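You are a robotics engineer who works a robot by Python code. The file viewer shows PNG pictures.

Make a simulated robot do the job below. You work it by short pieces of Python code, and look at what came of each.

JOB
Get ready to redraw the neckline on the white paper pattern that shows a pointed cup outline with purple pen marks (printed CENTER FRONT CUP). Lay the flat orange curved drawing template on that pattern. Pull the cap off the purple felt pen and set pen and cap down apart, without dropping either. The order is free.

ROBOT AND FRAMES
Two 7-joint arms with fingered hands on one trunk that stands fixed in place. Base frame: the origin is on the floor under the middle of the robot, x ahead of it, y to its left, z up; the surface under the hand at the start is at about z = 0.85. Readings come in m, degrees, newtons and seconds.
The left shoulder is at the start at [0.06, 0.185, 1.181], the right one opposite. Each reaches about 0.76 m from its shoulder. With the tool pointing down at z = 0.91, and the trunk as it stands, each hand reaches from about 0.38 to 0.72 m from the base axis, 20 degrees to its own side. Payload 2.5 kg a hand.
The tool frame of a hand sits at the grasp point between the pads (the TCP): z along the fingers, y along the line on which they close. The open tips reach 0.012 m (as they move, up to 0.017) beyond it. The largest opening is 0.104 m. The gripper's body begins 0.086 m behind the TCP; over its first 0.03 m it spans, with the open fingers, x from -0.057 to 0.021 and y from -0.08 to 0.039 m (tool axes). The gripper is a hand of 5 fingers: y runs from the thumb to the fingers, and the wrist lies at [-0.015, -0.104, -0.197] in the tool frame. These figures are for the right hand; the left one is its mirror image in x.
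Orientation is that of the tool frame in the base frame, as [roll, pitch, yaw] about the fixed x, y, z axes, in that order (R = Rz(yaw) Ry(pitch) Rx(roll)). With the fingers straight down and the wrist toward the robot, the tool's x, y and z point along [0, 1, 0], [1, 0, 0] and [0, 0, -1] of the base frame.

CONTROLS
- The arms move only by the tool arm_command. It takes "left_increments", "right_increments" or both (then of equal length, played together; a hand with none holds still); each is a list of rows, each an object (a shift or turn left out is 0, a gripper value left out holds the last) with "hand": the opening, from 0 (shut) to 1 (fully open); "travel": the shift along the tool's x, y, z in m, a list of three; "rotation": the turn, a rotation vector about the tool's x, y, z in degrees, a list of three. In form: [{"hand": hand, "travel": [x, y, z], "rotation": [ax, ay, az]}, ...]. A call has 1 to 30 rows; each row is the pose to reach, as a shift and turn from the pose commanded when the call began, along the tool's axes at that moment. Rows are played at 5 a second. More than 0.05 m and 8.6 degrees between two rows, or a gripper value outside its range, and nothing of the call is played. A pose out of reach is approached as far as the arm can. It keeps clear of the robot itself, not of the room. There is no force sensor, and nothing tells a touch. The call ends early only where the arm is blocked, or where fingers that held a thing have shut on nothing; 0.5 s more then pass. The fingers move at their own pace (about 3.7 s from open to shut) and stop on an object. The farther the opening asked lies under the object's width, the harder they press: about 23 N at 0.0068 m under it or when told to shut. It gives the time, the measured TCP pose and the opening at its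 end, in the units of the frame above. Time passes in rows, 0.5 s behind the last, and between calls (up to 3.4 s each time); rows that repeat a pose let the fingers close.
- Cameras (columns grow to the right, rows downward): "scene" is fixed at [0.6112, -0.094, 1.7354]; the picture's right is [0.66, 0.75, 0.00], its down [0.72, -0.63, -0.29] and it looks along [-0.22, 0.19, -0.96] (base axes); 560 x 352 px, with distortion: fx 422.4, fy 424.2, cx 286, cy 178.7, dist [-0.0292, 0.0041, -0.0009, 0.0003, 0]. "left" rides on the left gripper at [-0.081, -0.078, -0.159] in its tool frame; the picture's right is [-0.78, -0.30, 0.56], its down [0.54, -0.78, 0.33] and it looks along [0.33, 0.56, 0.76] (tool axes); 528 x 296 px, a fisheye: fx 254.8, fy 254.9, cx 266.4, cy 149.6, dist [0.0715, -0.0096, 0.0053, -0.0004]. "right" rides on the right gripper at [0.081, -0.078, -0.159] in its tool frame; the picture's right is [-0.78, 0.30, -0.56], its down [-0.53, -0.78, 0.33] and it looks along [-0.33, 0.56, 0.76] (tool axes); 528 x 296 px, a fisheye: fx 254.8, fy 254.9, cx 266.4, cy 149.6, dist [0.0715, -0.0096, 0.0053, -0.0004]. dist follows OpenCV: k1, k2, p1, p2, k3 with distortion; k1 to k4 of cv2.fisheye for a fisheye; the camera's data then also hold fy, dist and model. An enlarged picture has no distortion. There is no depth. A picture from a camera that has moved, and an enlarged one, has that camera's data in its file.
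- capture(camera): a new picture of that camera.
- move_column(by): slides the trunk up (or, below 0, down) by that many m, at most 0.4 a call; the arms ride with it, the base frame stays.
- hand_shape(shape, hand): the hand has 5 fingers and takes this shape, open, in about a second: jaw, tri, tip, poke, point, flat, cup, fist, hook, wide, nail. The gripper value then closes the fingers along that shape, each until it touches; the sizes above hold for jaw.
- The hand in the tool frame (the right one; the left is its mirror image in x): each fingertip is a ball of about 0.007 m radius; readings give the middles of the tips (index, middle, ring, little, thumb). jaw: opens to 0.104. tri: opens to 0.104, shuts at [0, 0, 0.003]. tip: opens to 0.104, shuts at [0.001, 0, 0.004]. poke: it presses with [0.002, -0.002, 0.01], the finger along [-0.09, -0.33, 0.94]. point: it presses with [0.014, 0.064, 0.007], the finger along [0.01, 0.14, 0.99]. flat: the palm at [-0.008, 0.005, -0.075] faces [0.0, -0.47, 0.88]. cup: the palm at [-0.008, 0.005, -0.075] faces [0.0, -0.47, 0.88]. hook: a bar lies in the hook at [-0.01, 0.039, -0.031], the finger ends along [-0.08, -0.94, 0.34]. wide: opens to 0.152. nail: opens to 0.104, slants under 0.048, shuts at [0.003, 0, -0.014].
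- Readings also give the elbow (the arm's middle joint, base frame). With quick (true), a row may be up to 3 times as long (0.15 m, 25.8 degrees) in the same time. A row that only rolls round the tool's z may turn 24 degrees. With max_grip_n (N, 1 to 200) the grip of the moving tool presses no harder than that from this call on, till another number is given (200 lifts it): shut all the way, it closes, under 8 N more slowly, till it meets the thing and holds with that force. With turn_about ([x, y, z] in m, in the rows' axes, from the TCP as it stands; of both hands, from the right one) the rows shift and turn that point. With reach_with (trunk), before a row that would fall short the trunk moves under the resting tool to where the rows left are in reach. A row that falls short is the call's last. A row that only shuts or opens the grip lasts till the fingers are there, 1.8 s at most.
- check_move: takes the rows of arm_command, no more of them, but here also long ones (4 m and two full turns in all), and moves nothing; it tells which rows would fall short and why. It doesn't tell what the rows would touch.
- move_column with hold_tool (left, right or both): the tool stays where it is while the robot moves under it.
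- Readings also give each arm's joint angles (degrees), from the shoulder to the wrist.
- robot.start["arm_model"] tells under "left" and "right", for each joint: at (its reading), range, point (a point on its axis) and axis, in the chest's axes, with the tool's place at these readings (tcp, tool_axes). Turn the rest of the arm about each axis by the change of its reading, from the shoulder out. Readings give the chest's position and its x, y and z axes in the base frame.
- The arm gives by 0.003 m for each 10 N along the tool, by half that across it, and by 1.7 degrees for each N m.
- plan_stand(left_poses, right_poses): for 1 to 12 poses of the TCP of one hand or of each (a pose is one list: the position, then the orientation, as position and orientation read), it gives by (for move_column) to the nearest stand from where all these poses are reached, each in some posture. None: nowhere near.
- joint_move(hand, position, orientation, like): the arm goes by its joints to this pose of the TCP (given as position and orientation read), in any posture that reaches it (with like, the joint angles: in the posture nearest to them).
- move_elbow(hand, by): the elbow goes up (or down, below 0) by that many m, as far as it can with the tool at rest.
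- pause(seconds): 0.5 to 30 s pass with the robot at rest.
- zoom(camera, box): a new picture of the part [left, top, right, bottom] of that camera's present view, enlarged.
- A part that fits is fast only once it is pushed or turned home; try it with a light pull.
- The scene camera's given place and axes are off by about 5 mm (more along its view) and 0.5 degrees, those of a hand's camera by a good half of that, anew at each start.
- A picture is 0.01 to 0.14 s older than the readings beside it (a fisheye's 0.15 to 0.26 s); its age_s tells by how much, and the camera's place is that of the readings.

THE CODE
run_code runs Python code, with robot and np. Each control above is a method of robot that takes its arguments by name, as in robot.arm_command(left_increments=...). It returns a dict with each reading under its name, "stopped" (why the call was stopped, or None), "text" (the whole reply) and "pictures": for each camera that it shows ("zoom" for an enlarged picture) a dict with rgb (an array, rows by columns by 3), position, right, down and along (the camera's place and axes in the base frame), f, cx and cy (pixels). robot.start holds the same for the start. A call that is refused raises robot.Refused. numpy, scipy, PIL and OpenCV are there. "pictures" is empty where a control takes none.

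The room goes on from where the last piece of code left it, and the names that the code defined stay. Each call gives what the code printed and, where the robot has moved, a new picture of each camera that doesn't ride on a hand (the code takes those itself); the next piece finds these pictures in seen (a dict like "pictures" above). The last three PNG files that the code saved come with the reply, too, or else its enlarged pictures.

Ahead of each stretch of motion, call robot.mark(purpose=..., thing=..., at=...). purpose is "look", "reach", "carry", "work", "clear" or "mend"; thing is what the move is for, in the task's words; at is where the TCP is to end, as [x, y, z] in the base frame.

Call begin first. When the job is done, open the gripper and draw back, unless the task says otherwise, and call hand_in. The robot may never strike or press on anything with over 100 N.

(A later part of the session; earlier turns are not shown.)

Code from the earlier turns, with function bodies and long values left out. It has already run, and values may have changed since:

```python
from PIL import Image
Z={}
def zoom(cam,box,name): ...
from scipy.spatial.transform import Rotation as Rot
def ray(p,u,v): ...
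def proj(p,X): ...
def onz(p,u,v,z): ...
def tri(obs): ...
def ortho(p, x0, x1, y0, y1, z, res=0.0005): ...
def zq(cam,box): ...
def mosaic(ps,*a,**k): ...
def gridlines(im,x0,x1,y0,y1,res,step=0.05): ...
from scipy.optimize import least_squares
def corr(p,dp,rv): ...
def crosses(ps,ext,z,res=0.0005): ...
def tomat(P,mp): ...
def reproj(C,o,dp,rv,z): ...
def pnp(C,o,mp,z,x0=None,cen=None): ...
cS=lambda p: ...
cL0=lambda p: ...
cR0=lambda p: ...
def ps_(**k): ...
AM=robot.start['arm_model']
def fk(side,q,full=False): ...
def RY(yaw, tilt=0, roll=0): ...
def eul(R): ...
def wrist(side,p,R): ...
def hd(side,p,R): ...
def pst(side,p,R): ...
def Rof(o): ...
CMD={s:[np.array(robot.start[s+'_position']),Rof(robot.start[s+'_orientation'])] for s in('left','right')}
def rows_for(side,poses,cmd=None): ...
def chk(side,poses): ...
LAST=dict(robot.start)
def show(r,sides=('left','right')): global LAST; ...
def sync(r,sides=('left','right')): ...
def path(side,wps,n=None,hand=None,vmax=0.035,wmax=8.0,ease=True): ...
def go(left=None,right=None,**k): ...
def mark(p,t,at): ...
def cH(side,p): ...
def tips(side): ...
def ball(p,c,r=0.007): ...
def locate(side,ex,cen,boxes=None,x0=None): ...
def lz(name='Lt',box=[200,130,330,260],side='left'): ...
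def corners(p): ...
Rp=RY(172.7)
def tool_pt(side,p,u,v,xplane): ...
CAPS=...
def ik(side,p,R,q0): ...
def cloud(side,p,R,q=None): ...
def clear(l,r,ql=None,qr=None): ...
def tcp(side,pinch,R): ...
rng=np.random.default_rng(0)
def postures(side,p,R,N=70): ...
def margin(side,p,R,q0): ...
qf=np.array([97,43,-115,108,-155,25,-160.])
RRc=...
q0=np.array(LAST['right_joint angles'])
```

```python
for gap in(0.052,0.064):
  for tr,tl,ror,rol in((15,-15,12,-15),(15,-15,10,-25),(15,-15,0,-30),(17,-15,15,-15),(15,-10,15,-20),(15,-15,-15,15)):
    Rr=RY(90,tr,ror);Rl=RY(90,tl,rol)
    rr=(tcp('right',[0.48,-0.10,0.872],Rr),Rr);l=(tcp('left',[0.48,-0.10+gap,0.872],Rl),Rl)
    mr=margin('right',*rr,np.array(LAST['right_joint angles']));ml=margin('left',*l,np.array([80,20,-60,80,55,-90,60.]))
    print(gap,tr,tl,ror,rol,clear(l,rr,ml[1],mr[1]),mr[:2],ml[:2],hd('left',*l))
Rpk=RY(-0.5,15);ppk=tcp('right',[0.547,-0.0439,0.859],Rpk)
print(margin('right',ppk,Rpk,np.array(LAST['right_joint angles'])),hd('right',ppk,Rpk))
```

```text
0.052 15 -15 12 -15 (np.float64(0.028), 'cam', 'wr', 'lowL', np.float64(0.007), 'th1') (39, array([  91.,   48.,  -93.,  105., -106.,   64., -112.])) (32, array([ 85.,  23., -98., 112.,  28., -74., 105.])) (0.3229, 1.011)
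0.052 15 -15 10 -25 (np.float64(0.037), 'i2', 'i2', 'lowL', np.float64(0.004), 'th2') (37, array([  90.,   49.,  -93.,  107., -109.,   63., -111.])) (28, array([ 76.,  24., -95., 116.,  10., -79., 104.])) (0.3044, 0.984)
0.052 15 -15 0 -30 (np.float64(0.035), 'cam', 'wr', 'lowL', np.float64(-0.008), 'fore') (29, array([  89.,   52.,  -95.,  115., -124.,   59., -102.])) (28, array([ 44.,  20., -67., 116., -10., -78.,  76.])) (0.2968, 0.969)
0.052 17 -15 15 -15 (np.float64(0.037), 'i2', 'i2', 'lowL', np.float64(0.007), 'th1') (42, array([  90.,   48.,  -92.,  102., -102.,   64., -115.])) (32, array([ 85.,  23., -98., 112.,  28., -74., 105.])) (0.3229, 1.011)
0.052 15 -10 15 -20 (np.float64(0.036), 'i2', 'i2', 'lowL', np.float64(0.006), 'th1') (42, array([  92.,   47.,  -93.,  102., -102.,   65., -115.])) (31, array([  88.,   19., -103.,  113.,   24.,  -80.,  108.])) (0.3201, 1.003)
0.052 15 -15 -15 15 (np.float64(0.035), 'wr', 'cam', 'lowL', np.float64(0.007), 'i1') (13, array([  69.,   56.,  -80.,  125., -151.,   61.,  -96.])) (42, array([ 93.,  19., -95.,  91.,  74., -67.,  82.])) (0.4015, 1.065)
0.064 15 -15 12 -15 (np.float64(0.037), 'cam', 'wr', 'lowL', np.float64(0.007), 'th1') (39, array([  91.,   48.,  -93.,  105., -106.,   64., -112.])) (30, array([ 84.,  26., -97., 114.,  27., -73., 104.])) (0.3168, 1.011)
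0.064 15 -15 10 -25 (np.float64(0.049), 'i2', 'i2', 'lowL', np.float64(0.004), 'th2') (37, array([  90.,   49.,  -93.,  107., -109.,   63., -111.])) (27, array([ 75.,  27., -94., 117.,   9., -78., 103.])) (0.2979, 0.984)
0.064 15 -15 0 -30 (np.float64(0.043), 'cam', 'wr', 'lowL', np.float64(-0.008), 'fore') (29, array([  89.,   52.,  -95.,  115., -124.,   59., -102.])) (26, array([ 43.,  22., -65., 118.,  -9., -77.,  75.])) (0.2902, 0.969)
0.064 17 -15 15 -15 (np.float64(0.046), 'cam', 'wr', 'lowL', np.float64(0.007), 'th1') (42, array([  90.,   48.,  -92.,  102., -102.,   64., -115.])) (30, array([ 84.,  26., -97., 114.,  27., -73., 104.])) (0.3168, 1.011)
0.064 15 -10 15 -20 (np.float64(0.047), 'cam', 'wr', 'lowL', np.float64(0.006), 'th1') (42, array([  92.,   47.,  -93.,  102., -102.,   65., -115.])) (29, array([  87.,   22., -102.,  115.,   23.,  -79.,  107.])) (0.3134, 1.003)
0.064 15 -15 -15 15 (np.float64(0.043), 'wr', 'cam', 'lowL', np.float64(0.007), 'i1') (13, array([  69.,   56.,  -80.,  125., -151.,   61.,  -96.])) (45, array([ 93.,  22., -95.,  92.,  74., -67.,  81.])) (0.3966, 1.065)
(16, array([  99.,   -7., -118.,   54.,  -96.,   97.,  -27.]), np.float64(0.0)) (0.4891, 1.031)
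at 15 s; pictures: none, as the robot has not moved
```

```python
Rl=RY(90,-15,-15)
lw=tcp('left',[0.51,0.21,0.92],Rl);rw=tcp('right',[0.546,-0.0439,0.888],Rpk)
def plan1():
    pl=[([0.574,0.1045,0.858],Rp,None)]
    sv=CMD['left'];CMD['left']=[np.array(pl[0][0]),Rp]
    pl+=path('left',[([0.568,0.115,0.885],RY(166,-1,-1)),([0.54,0.19,0.91],RY(135,-6,-6)),(lw,Rl)],hand=0.026/0.104);CMD['left']=sv
    pr=path('right',[([0.532,-0.09,0.955],RY(45,8)),(rw,Rpk)],n=len(pl),hand=0.023/0.104)
    return pl,pr
def simulate(pl,pr):
    ql=np.array(LAST['left_joint angles']);qr=np.array(LAST['right_joint angles'])
    for l,rr in zip(pl,pr):
        ql,el=ik('left',np.array(l[0]),l[1],ql);qr,er=ik('right',np.array(rr[0]),rr[1],qr)
        print(*clear(l,rr,ql,qr),ql.round(),qr.round(),round(el,1),round(er,1))
    t=robot.check_move(left_increments=rows_for('left',pl),right_increments=rows_for('right',pr))['text'];print(t);return t.startswith('every row')
pl,pr=plan1();simulate(pl,pr)
```

```text
0.037 wr kn lowL 0.012 th1 [  86.   -4.  -83.   33.   48. -108.  114.] [  91.   35.  -65.   97. -120.   97. -122.] 0.0 0.0
0.039 wr cam lowL 0.031 th1 [  87.    2.  -82.   45.   49. -111.  115.] [  90.   33.  -66.   97. -123.   99. -113.] 0.0 0.0
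0.006 wr cam lowL 0.046 th1 [  88.   12.  -82.   63.   49. -112.  114.] [  90.   31.  -67.   97. -126.  103. -105.] 0.0 0.0
0.001 wr cam lowL 0.055 th1 [  88.   21.  -82.   78.   48. -111.  111.] [  89.   28.  -68.   96. -128.  106.  -97.] 0.0 0.0
0.026 wr cam lowL 0.06 th1 [  88.   30.  -82.   89.   47. -107.  106.] [  88.   25.  -69.   94. -131.  109.  -89.] 0.0 0.0
0.036 cam cam lowL 0.062 th1 [  88.   38.  -82.   98.   46. -101.  101.] [  87.   23.  -70.   91. -132.  112.  -81.] 0.0 0.0
0.04 cam cam lowL 0.062 th1 [ 87.  45. -82. 105.  45. -95.  97.] [  86.   19.  -71.   89. -135.  115.  -74.] 0.0 0.0
0.043 cam wr lowL 0.062 th1 [ 86.  51. -82. 110.  44. -87.  92.] [  88.   16.  -76.   85. -132.  115.  -64.] 0.0 0.0
0.033 cam wr lowL 0.061 th1 [ 85.  57. -81. 114.  45. -77.  86.] [  89.   13.  -81.   80. -130.  115.  -55.] 0.0 0.0
0.034 cam wr lowL 0.06 th1 [ 83.  63. -81. 116.  46. -67.  79.] [  90.    8.  -84.   74. -128.  115.  -46.] 0.0 0.0
0.046 cam wr lowL 0.058 th1 [ 82.  68. -81. 116.  49. -57.  71.] [  89.    3.  -86.   66. -127.  115.  -40.] 0.0 0.0
0.06 cam wr lowL 0.056 th1 [ 81.  71. -82. 116.  52. -48.  64.] [  87.   -1.  -87.   59. -127.  115.  -36.] 0.0 0.0
0.066 cam wr lowL 0.055 th1 [ 81.  72. -82. 115.  55. -45.  59.] [  87.   -3.  -87.   55. -127.  115.  -34.] 0.0 0.0
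every row is in reach
left fingertips at the last pose, as now bent (base frame): [[0.542, 0.212, 0.927], [0.499, 0.23, 0.946], [0.495, 0.248, 0.949], [0.494, 0.261, 0.952], [0.481, 0.212, 0.912]]
right fingertips at the last pose, as now bent (base frame): [[0.552, -0.103, 0.87], [0.536, -0.104, 0.865], [0.518, -0.104, 0.864], [0.499, -0.102, 0.879], [0.547, 0.014, 0.87]]
at 15 s; pictures: scene
```

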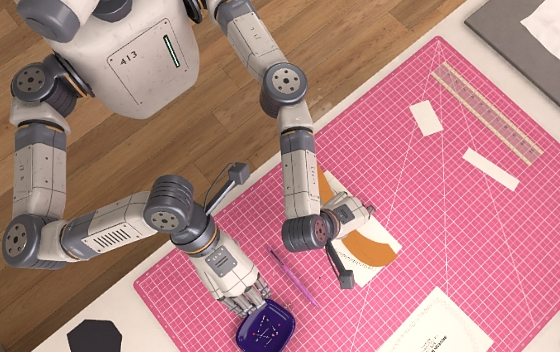

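```python
lw=tcp('left',[0.52,0.21,0.915],Rl)
def plan1():
    pl=[([0.574,0.1045,0.858],Rp,None)]
    sv=CMD['left'];CMD['left']=[np.array(pl[0][0]),Rp]
    pl+=path('left',[([0.568,0.115,0.885],RY(166,-1,-1)),([0.545,0.195,0.905],RY(138,-6,-6)),(lw,Rl)],hand=0.026/0.104,n=14);CMD['left']=sv
    h=0.023/0.104
    pr=[(CMD['right'][0]+[0,-0.002*i,-0.004*i],CMD['right'][1],h) for i in (1,2)]
    sv=CMD['right'];CMD['right']=list(pr[-1][:2])
    pr+=path('right',[([0.53,-0.10,0.945],RY(45,8)),(rw,Rpk)],n=13,hand=h);CMD['right']=sv
    return pl,pr
CMD['right'][0]=np.array([0.519,-0.1117,0.996])
pl,pr=plan1();ok=simulate(pl,pr)
for p in(pl,pr): print(max(np.degrees(Rot.from_matrix(a[1].T@b[1]).magnitude()) for a,b in zip(p,p[1:])))
```

```text
0.037 wr kn lowL 0.012 th1 [  86.   -4.  -83.   33.   48. -108.  114.] [  90.   36.  -65.   98. -119.   95. -126.] 0.0 0.0
0.042 wr kn lowL 0.028 th1 [  87.    1.  -82.   44.   49. -111.  115.] [  89.   37.  -65.   98. -119.   94. -126.] 0.0 0.0
0.033 wr cam lowL 0.043 th1 [  88.    9.  -82.   59.   49. -112.  114.] [  89.   36.  -66.   99. -121.   96. -122.] 0.0 0.0
0.021 wr cam lowL 0.05 th1 [  88.   18.  -82.   73.   48. -111.  112.] [  89.   35.  -67.   99. -124.   98. -113.] 0.0 0.0
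0.03 wr cam lowL 0.055 th1 [  88.   27.  -83.   84.   47. -108.  109.] [  88.   33.  -68.   99. -126.  102. -105.] 0.0 0.0
0.051 wr cam lowL 0.057 th1 [  88.   34.  -83.   93.   46. -104.  105.] [  87.   30.  -68.   98. -129.  105.  -96.] 0.0 0.0
0.056 cam cam lowL 0.057 th1 [ 87.  40. -83.  99.  45. -99. 101.] [  87.   28.  -69.   96. -131.  108.  -89.] 0.0 0.0
0.053 cam cam lowL 0.057 th1 [ 86.  45. -83. 104.  44. -93.  97.] [  86.   25.  -70.   94. -133.  111.  -81.] 0.0 0.0
0.064 cam cam lowL 0.057 th1 [ 86.  50. -82. 109.  43. -87.  93.] [  85.   21.  -71.   91. -135.  114.  -74.] 0.0 0.0
0.062 cam wr lowL 0.056 th1 [ 85.  55. -82. 112.  43. -79.  88.] [  86.   18.  -75.   87. -134.  115.  -64.] 0.0 0.0
0.051 cam wr lowL 0.055 th1 [ 83.  60. -82. 114.  44. -71.  83.] [  88.   14.  -80.   82. -131.  115.  -55.] 0.0 0.0
0.047 cam wr lowL 0.054 th1 [ 82.  64. -82. 114.  46. -62.  77.] [  89.   10.  -84.   75. -128.  115.  -46.] 0.0 0.0
0.05 cam wr lowL 0.053 th1 [ 82.  68. -82. 114.  49. -53.  69.] [  88.    4.  -86.   67. -127.  115.  -39.] 0.0 0.0
0.056 cam wr lowL 0.051 th1 [ 81.  70. -83. 113.  53. -47.  63.] [  87.   -1.  -87.   59. -127.  115.  -35.] 0.0 0.0
0.06 cam wr lowL 0.05 th1 [ 81.  71. -83. 112.  55. -44.  59.] [  87.   -3.  -87.   55. -127.  115.  -34.] 0.0 0.0
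every row is in reach
left fingertips at the last pose, as now bent (base frame): [[0.552, 0.212, 0.922], [0.509, 0.23, 0.941], [0.505, 0.248, 0.944], [0.504, 0.261, 0.947], [0.491, 0.212, 0.907]]
right fingertips at the last pose, as now bent (base frame): [[0.553, -0.103, 0.871], [0.537, -0.104, 0.866], [0.519, -0.103, 0.865], [0.5, -0.101, 0.88], [0.548, 0.014, 0.871]]
6.915839826396702
7.91160284450904
at 15 s; pictures: scene
```

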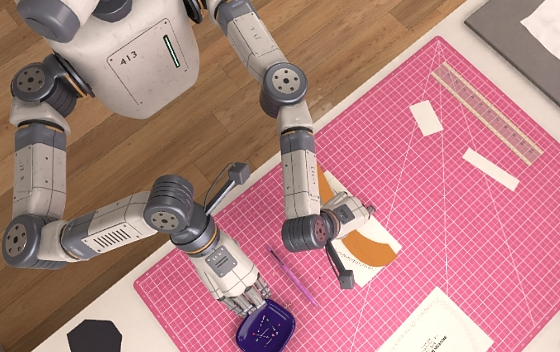

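```python
mark('reach','cap of the purple felt pen',ppk)
r=robot.hand_shape(shape='nail',hand='right');show(r,[])
r=go(left=pl,right=pr)
def full(side,name):
    p=robot.capture(camera=side)['pictures'][side];Image.fromarray(p['rgb']).resize((1056,592),Image.LANCZOS).save(name+'.png');return p
exr=(0.39,0.72,-0.28,0.06)
y1=locate('right',exr,[0.56,-0.03])
full('right','r1');z=lz('Rt',[190,120,330,260],'right')
T=tips('right')[[0,4]];print(T,proj(cH('right',z),T)*2,proj(corr(z,y1[:3],y1[3:]),T)*2)
full('left','l1');
```

```text
t 15.7 stopped None chest [-0.0001, 0.0, 1.071]
t 19.1 stopped None chest [0.0002, -0.0001, 1.0713]
left [0.5226, 0.2088, 0.9015] [164.4, 14.6, 85.9] w 0.0264 err [-0.0017 -0.0004  0.0005] q [87.3, 70.7, -90.5, 112.4, 54.8, -41.7, 60.7] elbow [0.164, 0.4314, 1.0682]
   tips [[-0.0018, 0.0197, -0.0138], [0.009, -0.0041, -0.0471], [0.0248, -0.0065, -0.0565], [0.0375, -0.0079, -0.0621], [-0.0031, -0.0211, -0.0154]]
right [0.5455, -0.0457, 0.8721] [-179.9, -14.8, -0.8] w 0.0236 err [-0.0013 -0.0013 -0.0013] q [93.2, -3.4, -99.0, 55.2, -113.2, 109.1, -30.1] elbow [0.3291, -0.1506, 1.0828]
   tips [[0.003, 0.0182, -0.0141], [-0.0093, -0.0045, -0.0466], [-0.0256, -0.0066, -0.0552], [-0.0367, -0.0077, -0.0627], [0.002, -0.0196, -0.0156]]
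pnp [-0.0018  0.0043 -0.0012] [-0.5224 -0.0666  0.5401] 0.028 194 cam [0.5822 0.0356 1.0467]
[[ 0.5446 -0.0639  0.8865]
 [ 0.5437 -0.0261  0.8877]] [[677.7177 356.2545]
 [589.4133 686.924 ]] [[655.9949 343.6662]
 [562.4819 666.5326]]
at 19 s; pictures: scene, r1.png, Rt.png, l1.png
```

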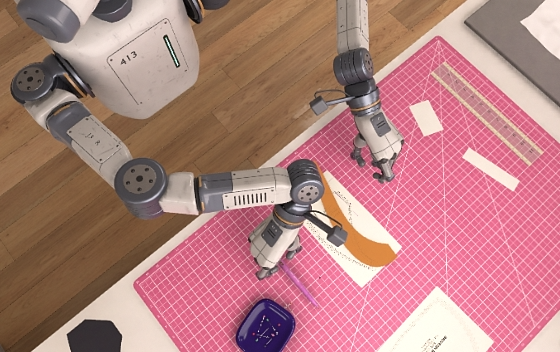

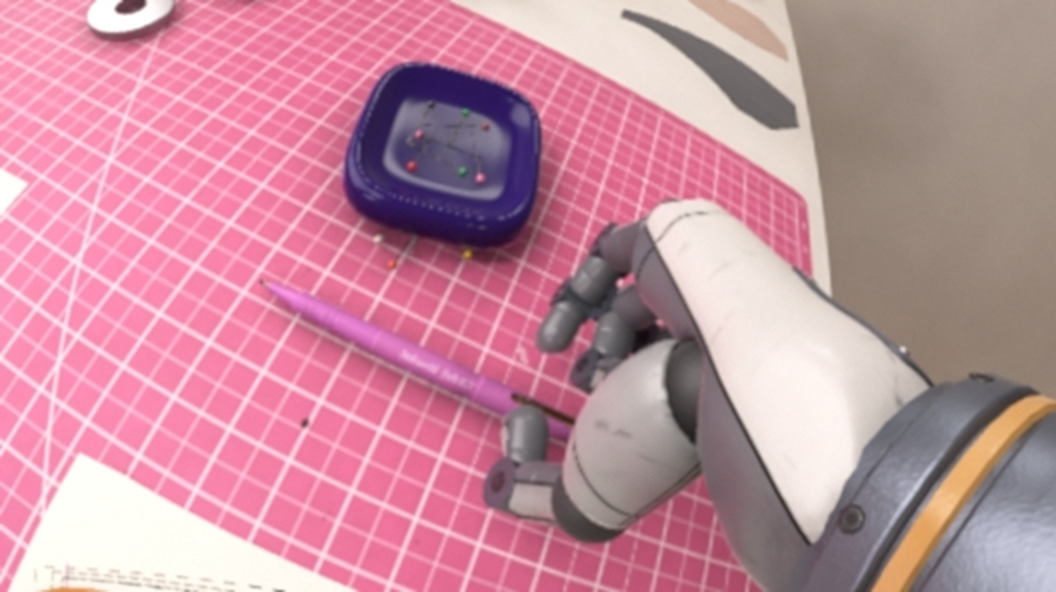

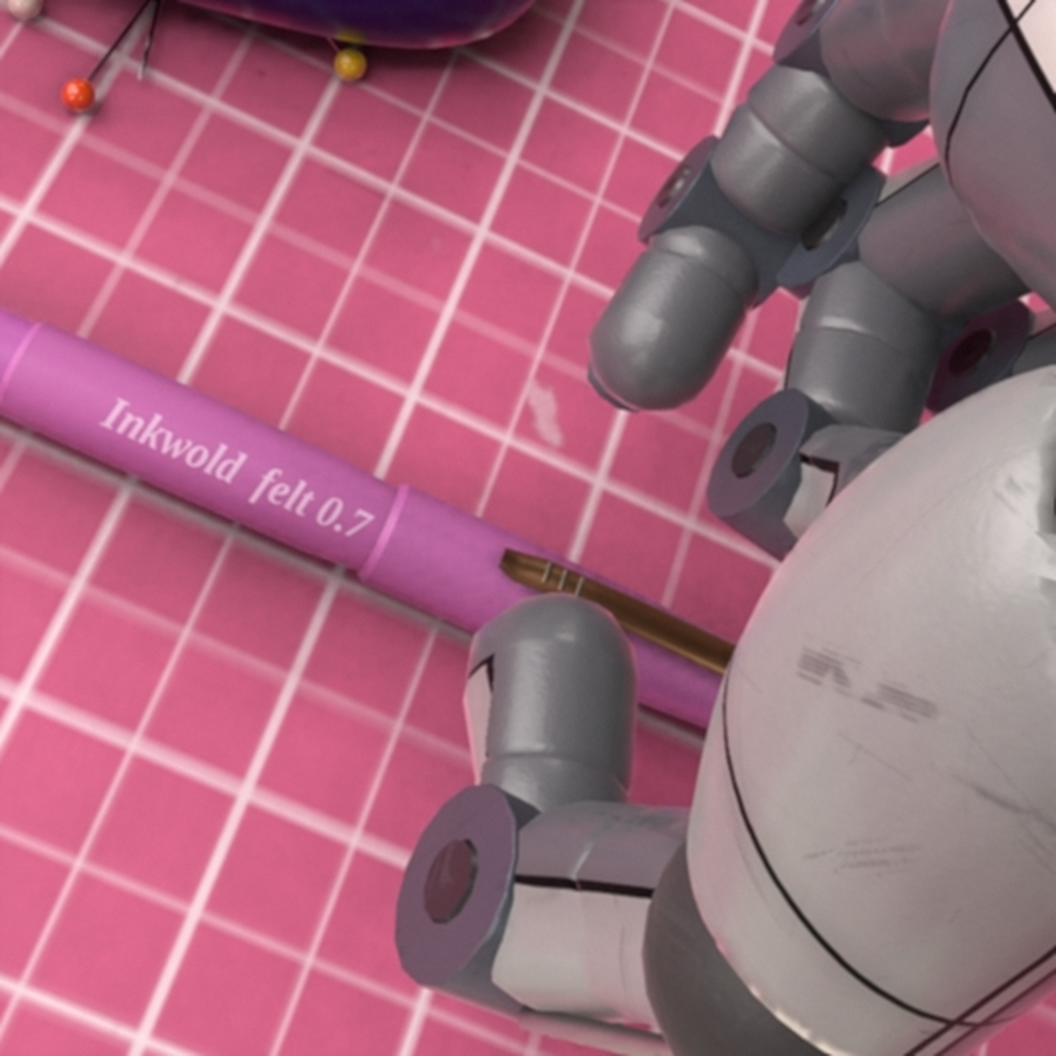

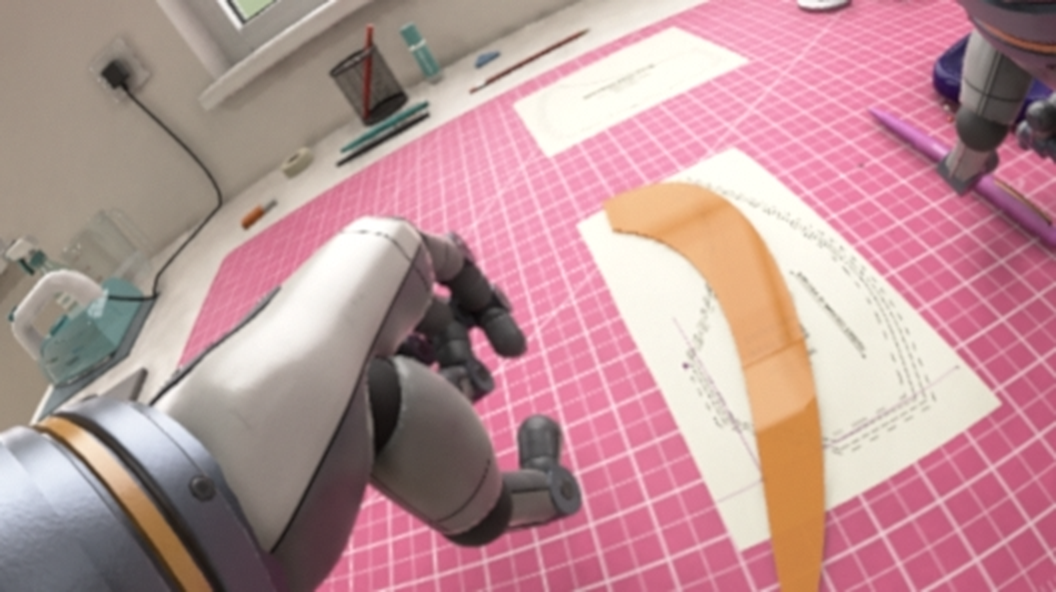

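```python
zc=corr(z,y1[:3],y1[3:]);print(onz(zc,652/2,347/2,T[0,2]),onz(zc,553/2,675/2,T[1,2]))
r=go(right=[(tcp('right',[x,-0.0435,h],Rpk),Rpk) for x,h in((0.547,0.879),(0.548,0.868),(0.548,0.862),(0.548,0.859))])
y2=locate('right',exr,[0.56,-0.03],x0=y1)
z=lz('Rt',[190,120,330,260],'right');lz('Lp',[430,30,528,135],'left');
```

```text
[ 0.5449 -0.0633  0.8865] [ 0.5443 -0.025   0.8877]
t 20.1 stopped None chest [-0.0014, 0.0006, 1.07]
right [0.5482, -0.0437, 0.8459] [-179.8, -15.1, -0.6] w 0.0236 err [-0.0006  0.0003  0.0015] q [90.2, -4.4, -100.6, 53.3, -114.5, 106.2, -29.6] elbow [0.3267, -0.1448, 1.0654]
   tips [[0.003, 0.0182, -0.0141], [-0.0093, -0.0045, -0.0466], [-0.0256, -0.0066, -0.0552], [-0.0367, -0.0077, -0.0627], [0.002, -0.0196, -0.0156]]
pnp [ 0.0003  0.0027 -0.002 ] [-0.1895 -0.0604 -0.3226] 0.04 156 cam [0.5852 0.0366 1.0197]
at 20 s; pictures: scene, Rt.png, Lp.png
```

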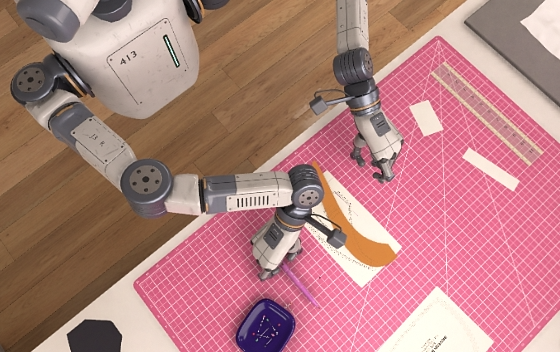

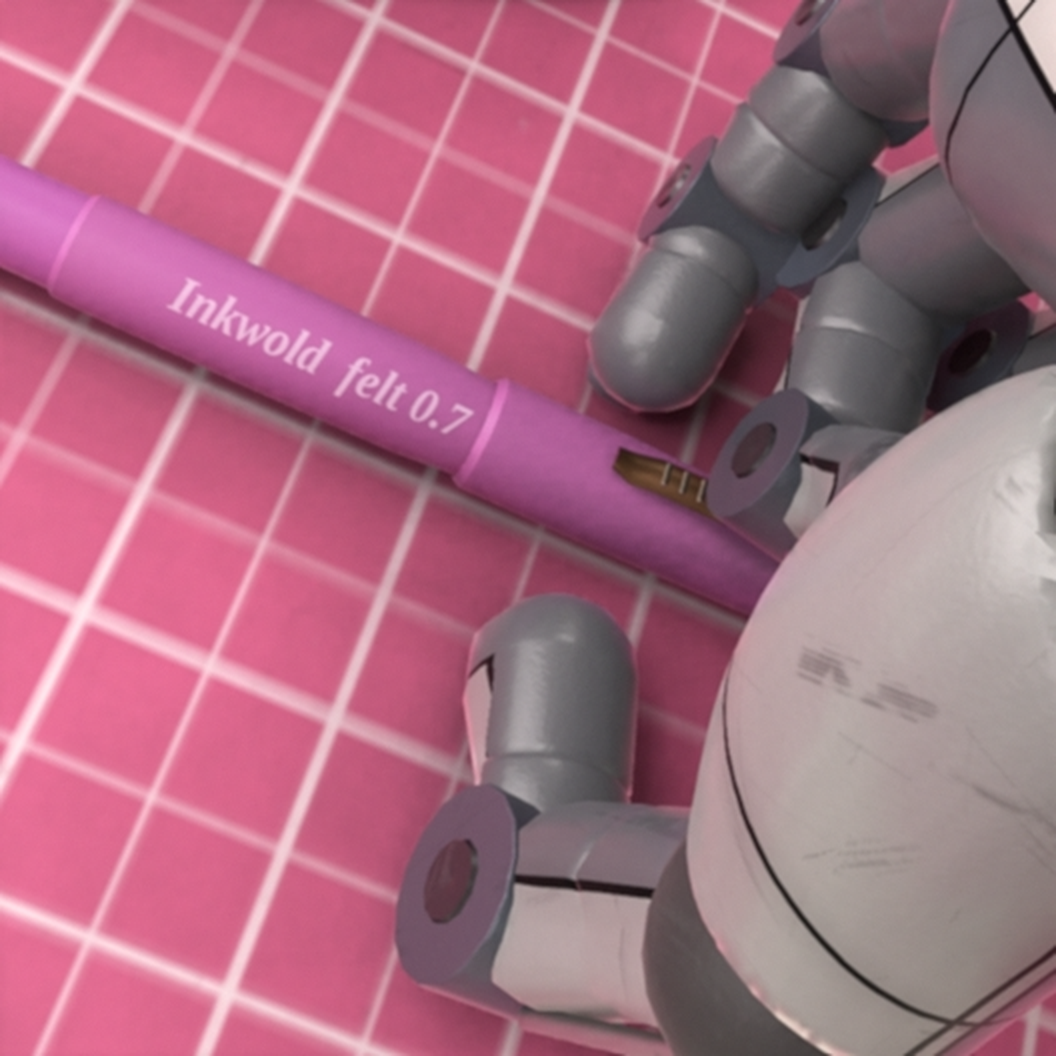

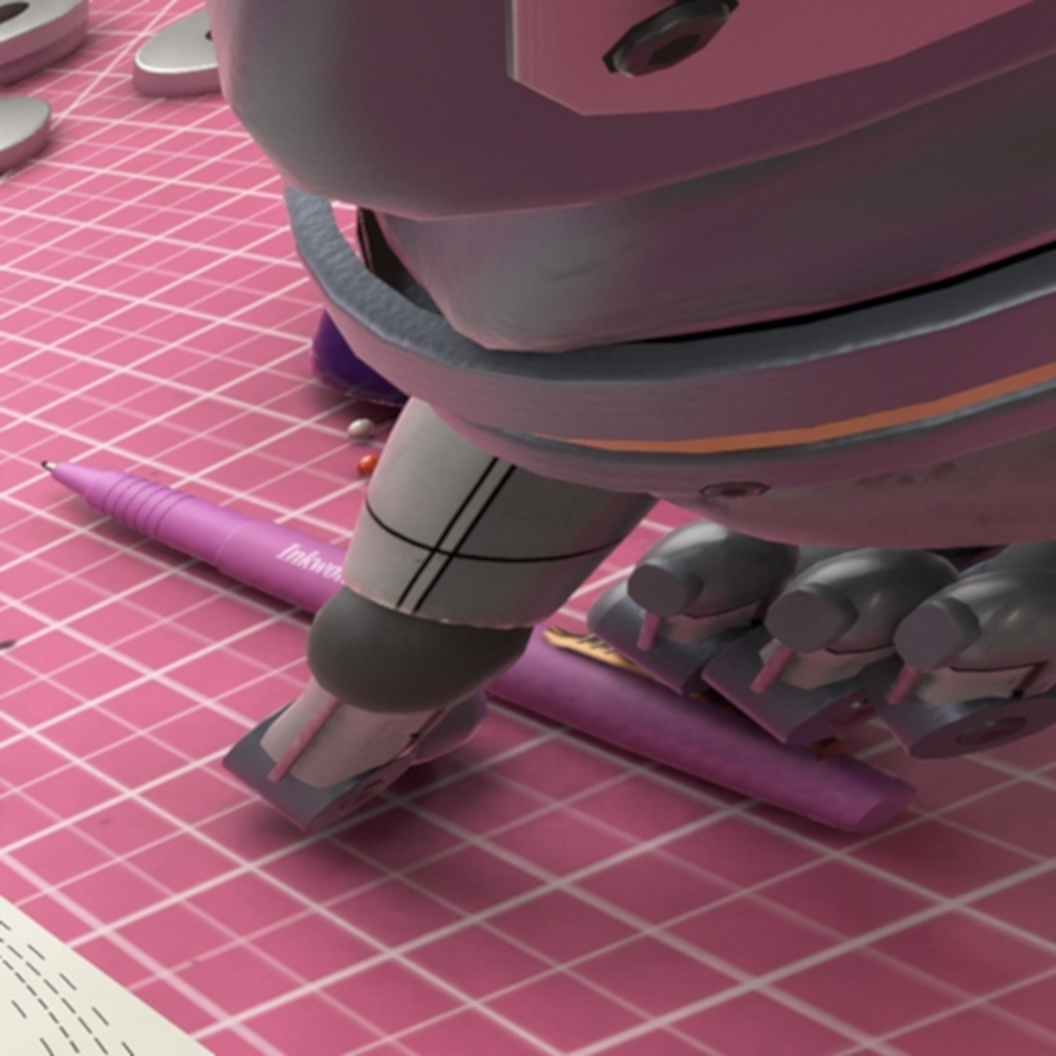

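```python
p=tcp('right',[0.548,-0.0439,0.858],Rpk)
r=go(right=[(p,Rpk),(p,Rpk,0.0)],max_grip_n=5)
y3=locate('right',exr,[0.56,-0.03],x0=y2)
z=lz('Rt',[190,120,330,260],'right');lz('Lp',[430,30,528,135],'left');
```

```text
t 22.0 stopped None chest [-0.0013, 0.0006, 1.0699]
right [0.5496, -0.0453, 0.8446] [-179.8, -15.1, -0.6] w 0.0094 err [ 0.0008 -0.0009  0.0012] q [90.1, -4.2, -100.7, 53.5, -114.6, 106.1, -29.5] elbow [0.3274, -0.1454, 1.0662]
   tips [[0.0041, 0.0101, -0.0146], [-0.009, -0.0039, -0.0531], [-0.0249, -0.007, -0.0601], [-0.0361, -0.0073, -0.0656], [0.0028, -0.0116, -0.0166]]
pnp [-0.002   0.0037 -0.0031] [-0.1614 -0.1306 -0.3151] 0.031 153 cam [0.5849 0.0356 1.0179]
at 22 s; pictures: scene, Rt.png, Lp.png
```

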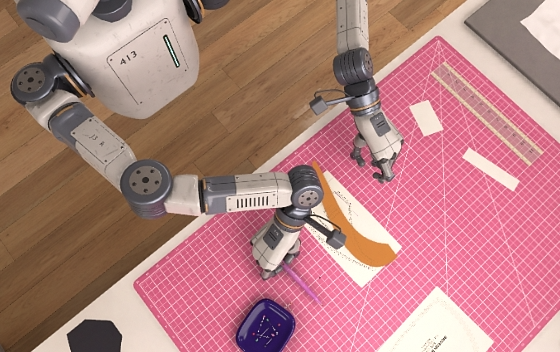

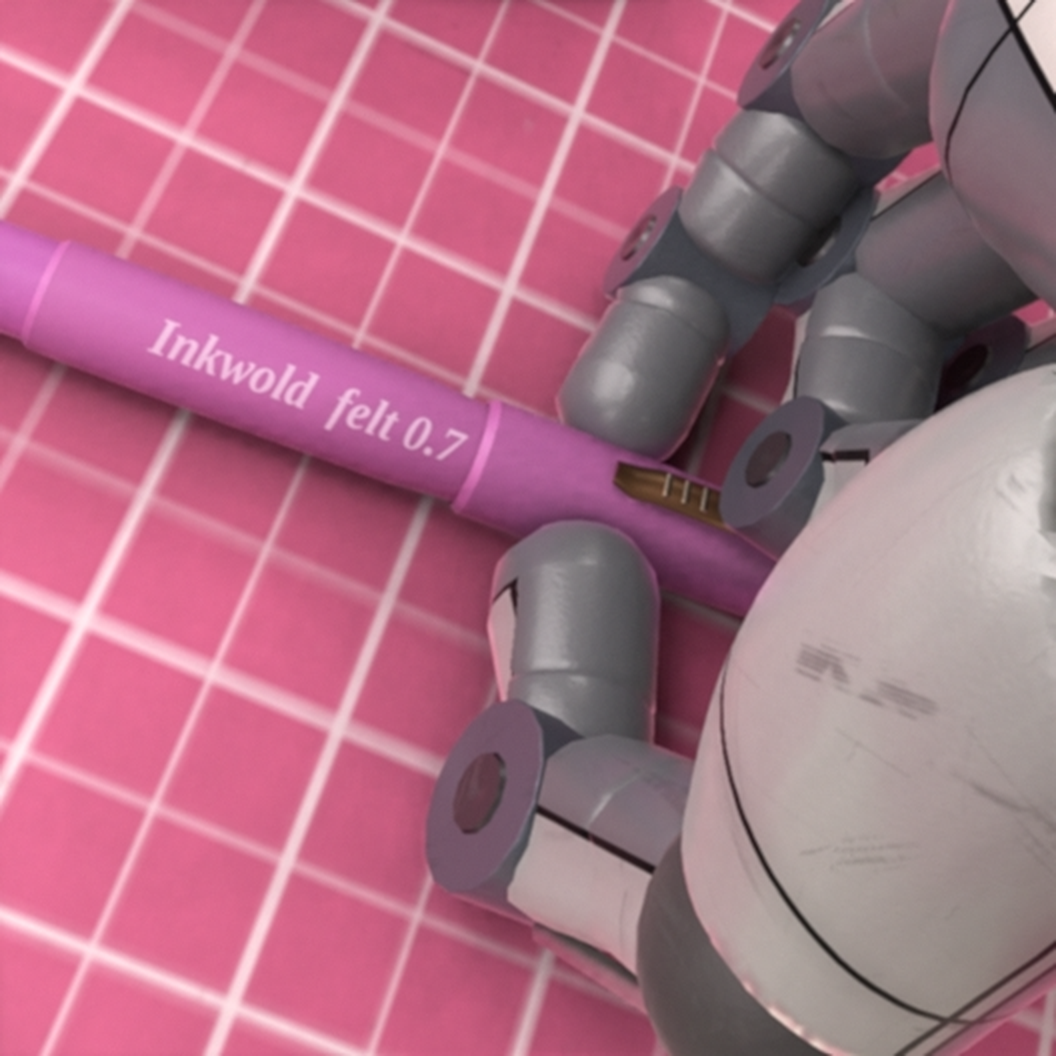

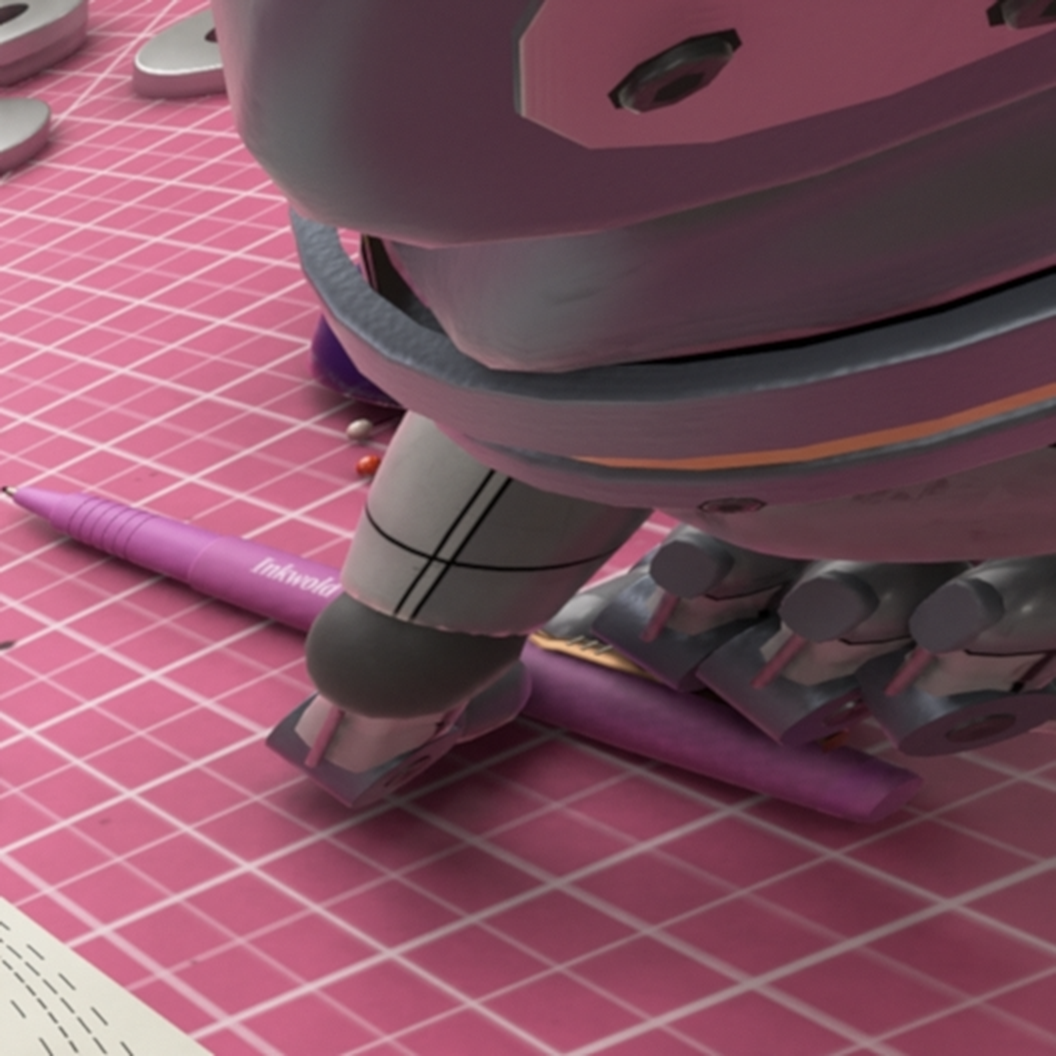

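```python
Rr=RY(88,15,12)
mark('carry','purple felt pen',tcp('right',[0.48,-0.11,0.873],Rr))
p=CMD['right'][0]
r=go(right=[(p+[0,0,0.006],Rpk,0.0),(p+[0,0,0.014],Rpk,0.0)],max_grip_n=10)
y4=locate('right',exr,[0.56,-0.03],x0=y3)
z=lz('Rt',[190,120,330,260],'right');lz('Lp',[420,30,528,135],'left');full('right','r1');
```

```text
t 22.9 stopped None chest [-0.0009, 0.0006, 1.0698]
right [0.5496, -0.0451, 0.8558] [-179.8, -14.9, -0.6] w 0.0065 err [ 0.0008 -0.0007 -0.0016] q [91.4, -4.0, -100.1, 53.7, -113.9, 107.1, -30.1] elbow [0.3288, -0.145, 1.0743]
   tips [[0.0043, 0.0095, -0.0129], [-0.0082, -0.0025, -0.0583], [-0.0251, -0.0043, -0.0648], [-0.0363, -0.006, -0.0701], [0.0029, -0.0123, -0.0156]]
pnp [-0.001   0.0032 -0.0029] [-0.0527 -0.2998 -0.2513] 0.039 170 cam [0.5855 0.0356 1.0288]
at 23 s; pictures: scene, Rt.png, Lp.png, r1.png
```

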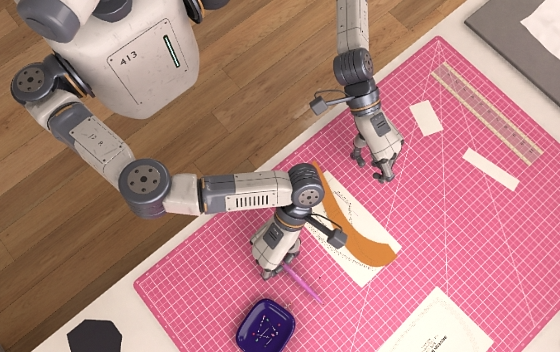

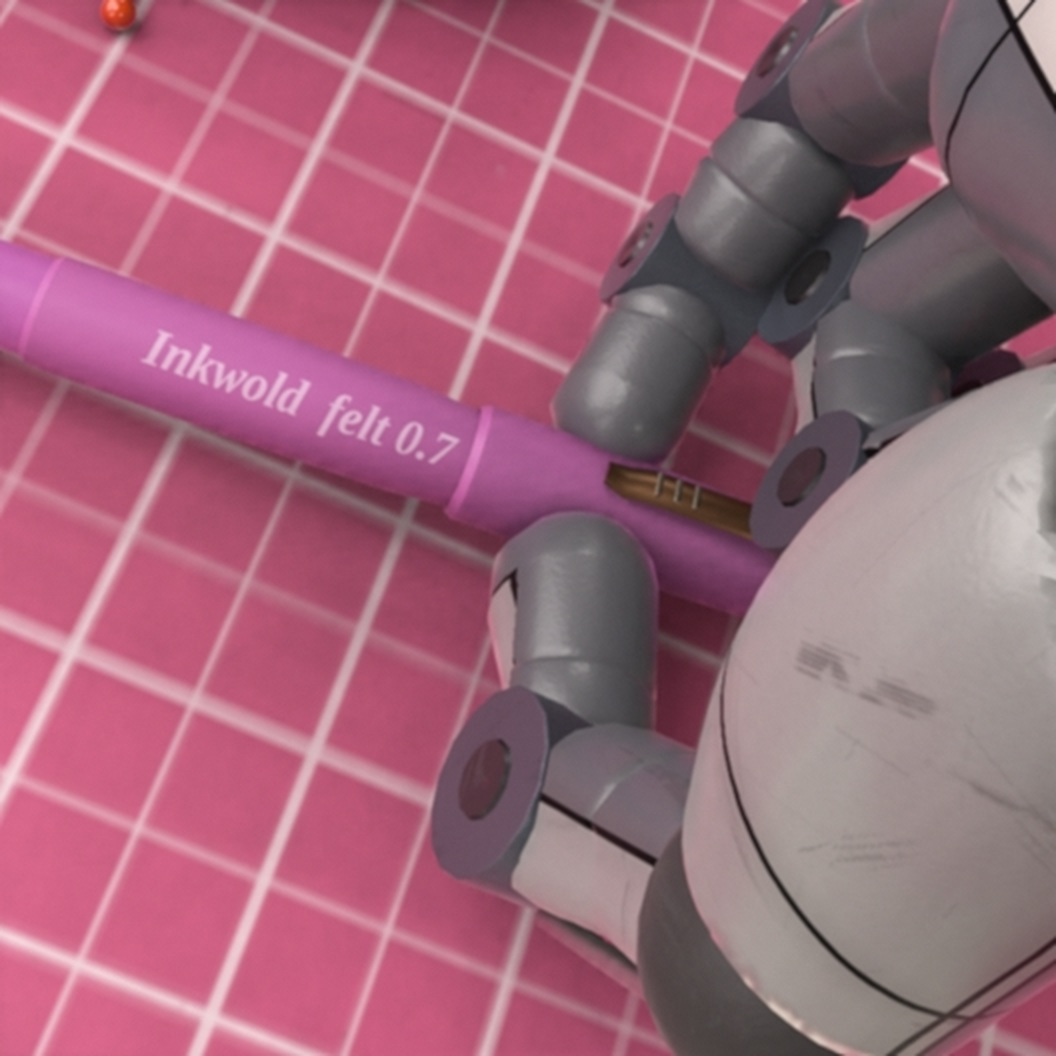

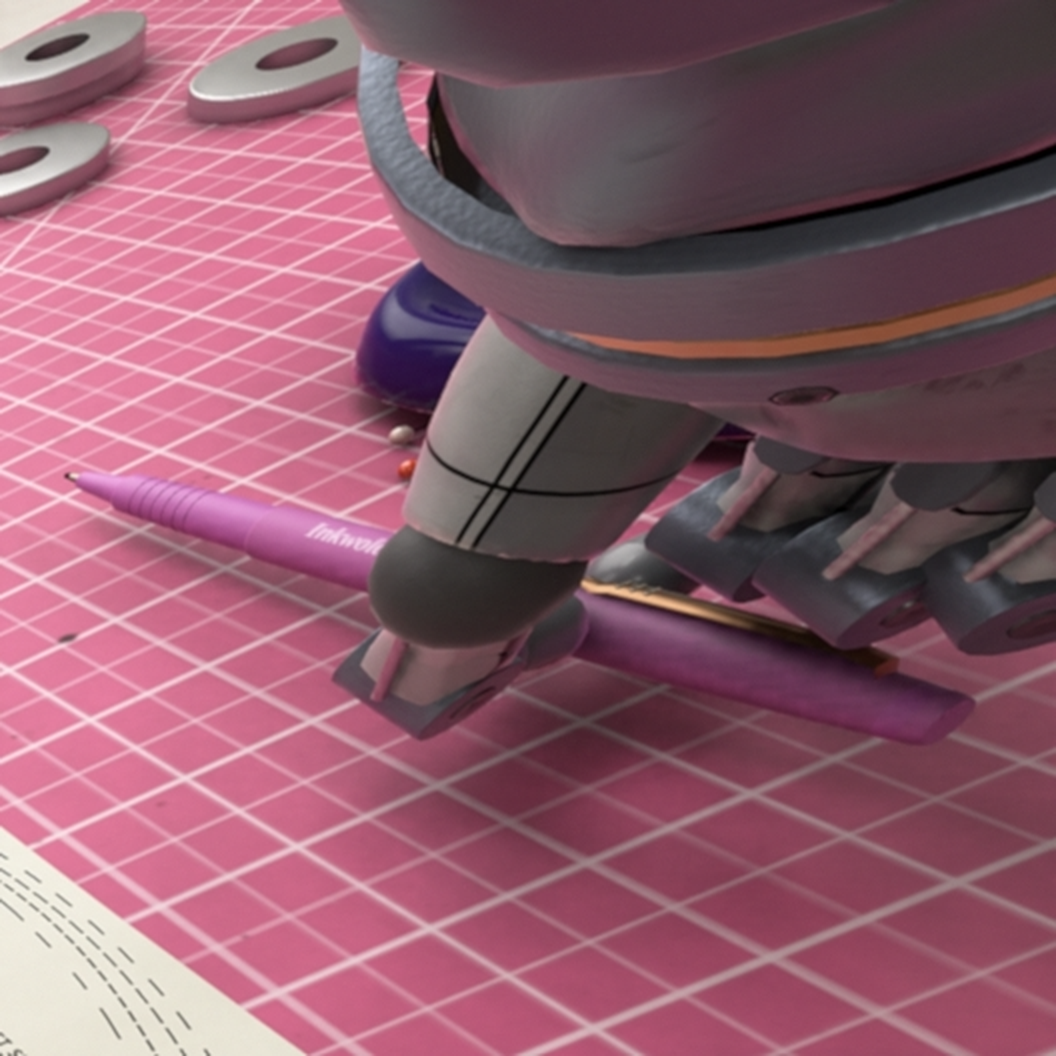

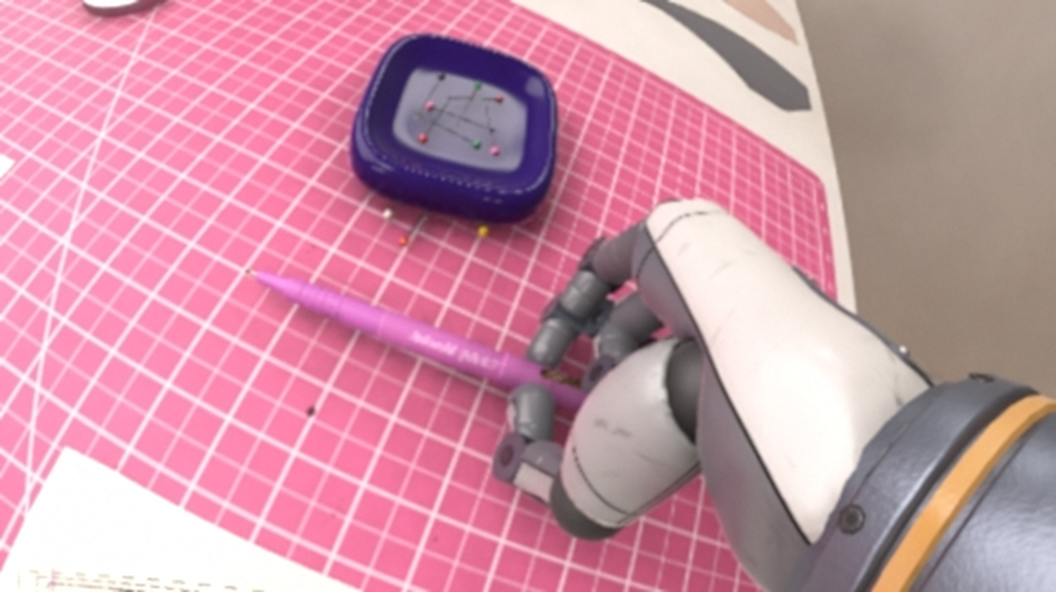

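```python
xl=locate('left',(0.4,0.8,-0.1,0.35),[0.6,0.2])
a=zoom('right',[110,110,200,200],'Rn');b=zoom('scene',[275,250,345,315],'Sn')
lz('Lp',[420,30,528,135],'left');
```

```text
pnp [-0.0019  0.0012  0.0022] [ 0.1373  0.0152 -0.1994] 0.038 360 cam [0.4029 0.1729 1.053 ]
Rn (528, 528, 3) {'position': array([0.5865, 0.0324, 1.0317]), 'right': array([-0.8953, -0.2884,  0.3396]), 'down': array([-0.4251,  0.7813, -0.4571]), 'along': array([-0.1335, -0.5536, -0.822 ]), 'f': 1240.7, 'cx': 856.9, 'cy': 233.8, 'age_s': 0.188}
Sn (350, 560, 3) {'position': array([ 0.6112, -0.094 ,  1.7354]), 'right': array([0.6565, 0.7544, 0.    ]), 'down': array([ 0.7213, -0.6277, -0.2926]), 'along': array([-0.2207,  0.1921, -0.9562]), 'f': 2268.8, 'cx': 150.6, 'cy': -382.2, 'age_s': 0.046}
at 23 s; pictures: Rn.png, Sn.png, Lp.png
```

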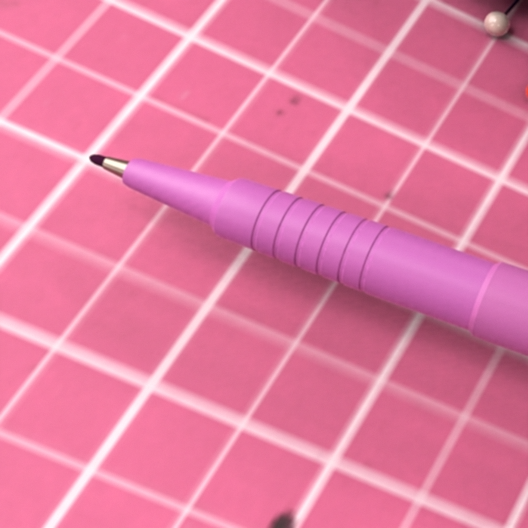

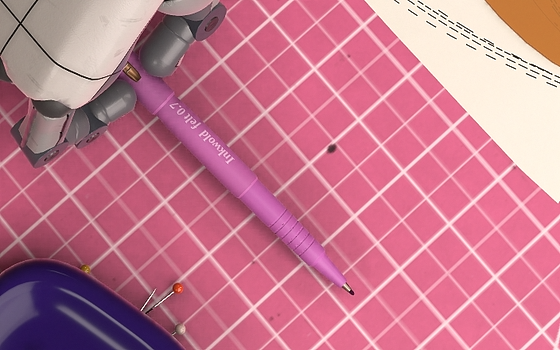

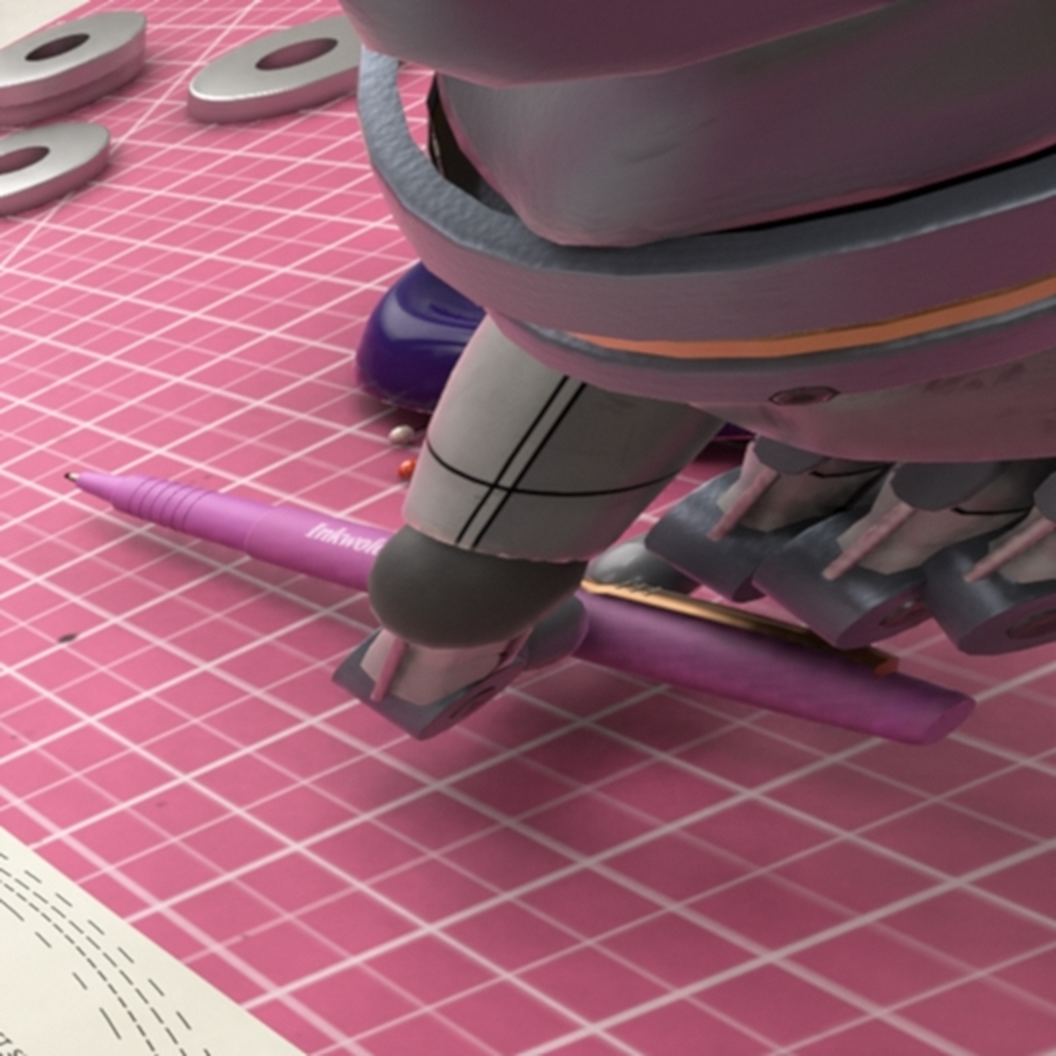

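```python
cr=lambda p:corr(p,y4[:3],y4[3:]);cl=lambda p:corr(p,xl[:3],xl[3:])
nib=tri([(cr(a),90,158),(cS(b),354,294.5),(cl(Z['Lp']),32,237.5)]);print(nib)
step=tri([(cr(a),485,297),(cS(b),247.5,187),(cl(Z['Lp']),131,264.5)]);print(step)
seam=tri([(cr(Z['Rt']),234,230.5),(cS(b),165,104.5)]);print(seam)
u=nib[0]-seam[0];u/=np.linalg.norm(u);print(u,np.degrees(np.arctan2(u[1],u[0])),np.degrees(np.arcsin(u[2])))
print('pinch',seam[0]-u*0.013,tips('right')[[0,4]])
```

```text
(array([ 0.6599, -0.0343,  0.8628]), array([0.0006, 0.001 , 0.0006]))
(array([ 0.6057, -0.0378,  0.8658]), array([0.0005, 0.0001, 0.0004]))
(array([ 0.5623, -0.041 ,  0.8673]), array([0.0007, 0.0007]))
[ 0.9966  0.0681 -0.0462] 3.9085204520950785 -2.6503779301676715
pinch [ 0.5493 -0.0419  0.8679] [[ 0.5503 -0.0547  0.8693]
 [ 0.5485 -0.0328  0.8717]]
at 23 s; pictures: none, as the robot has not moved
```

```python
Rr=RY(85.5,17,12)
PR=np.array([0.48,-0.12,0.876])
pr=path('right',[(tcp('right',[0.503,-0.075,0.878],RY(42,16,5)),RY(42,16,5)),(tcp('right',PR,Rr),Rr)],n=15)
PLh=np.array([0.472,-0.052,0.908])
pl=path('left',[(tcp('left',[0.51,0.17,0.915],Rl),Rl)],n=5,ease=False)
sv=CMD['left'];CMD['left']=list(pl[-1][:2]);pl+=path('left',[(tcp('left',PLh,Rl),Rl)],n=10);CMD['left']=sv
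ok=simulate(pl,pr)
```

```text
0.056 cam wr lowL 0.05 th1 [ 87.  70. -90. 113.  53. -43.  63.] [  92.   -1. -100.   60. -114.  107.  -30.] 0.0 0.0
0.053 cam wr lowL 0.05 th1 [ 87.  69. -90. 114.  52. -44.  65.] [  93.    4. -100.   70. -115.  105.  -31.] 0.0 0.0
0.053 cam wr lowL 0.05 th1 [ 87.  68. -90. 115.  50. -46.  67.] [  94.    9. -100.   79. -116.  103.  -33.] 0.0 0.0
0.057 cam wr lowL 0.05 th1 [ 87.  67. -90. 116.  49. -47.  69.] [  95.   14. -100.   86. -117.  100.  -35.] 0.0 0.0
0.065 cam wr lowL 0.05 th1 [ 87.  66. -90. 117.  48. -48.  71.] [  96.   19. -100.   93. -118.   97.  -39.] 0.0 0.0
0.069 cam wr lowL 0.05 th1 [ 86.  64. -89. 118.  46. -50.  73.] [  96.   23. -100.   98. -119.   94.  -43.] 0.0 0.0
0.062 cam wr lowL 0.049 th1 [ 86.  60. -89. 120.  42. -54.  78.] [  96.   28. -100.  103. -121.   90.  -48.] 0.0 0.0
0.056 cam wr lowL 0.048 th1 [ 86.  56. -89. 121.  40. -58.  83.] [  97.   32. -100.  106. -121.   85.  -54.] 0.0 0.0
0.05 cam wr lowL 0.048 th1 [ 85.  51. -89. 122.  37. -63.  87.] [  97.   36. -100.  108. -120.   81.  -61.] 0.0 0.0
0.045 cam wr lowL 0.047 th1 [ 85.  46. -89. 121.  36. -67.  90.] [  97.   40. -100.  109. -119.   76.  -68.] 0.0 0.0
0.041 cam wr lowL 0.046 th1 [ 85.  40. -89. 121.  34. -70.  93.] [  97.   44. -100.  110. -117.   72.  -77.] 0.0 0.0
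0.037 cam wr lowL 0.045 th1 [ 85.  35. -89. 119.  33. -74.  95.] [  97.   47. -100.  110. -114.   67.  -86.] 0.0 0.0
0.034 cam wr lowL 0.044 th1 [ 85.  29. -89. 117.  33. -77.  98.] [  96.   49.  -99.  109. -110.   64.  -96.] 0.0 0.0
0.033 cam wr lowL 0.044 th1 [ 85.  25. -89. 116.  32. -79.  99.] [  96.   51.  -99.  107. -106.   61. -105.] 0.0 0.0
0.032 cam wr lowL 0.043 th1 [ 85.  23. -90. 115.  32. -80. 100.] [  96.   52.  -99.  107. -104.   60. -109.] 0.0 0.0
every row is in reach
left fingertips at the last pose, as now bent (base frame): [[0.492, -0.051, 0.913], [0.461, -0.032, 0.934], [0.457, -0.014, 0.938], [0.455, -0.001, 0.94], [0.452, -0.052, 0.903]]
right fingertips at the last pose, as now bent (base frame): [[0.49, -0.12, 0.872], [0.484, -0.145, 0.913], [0.481, -0.162, 0.915], [0.479, -0.175, 0.917], [0.469, -0.119, 0.878]]
at 23 s; pictures: scene
```

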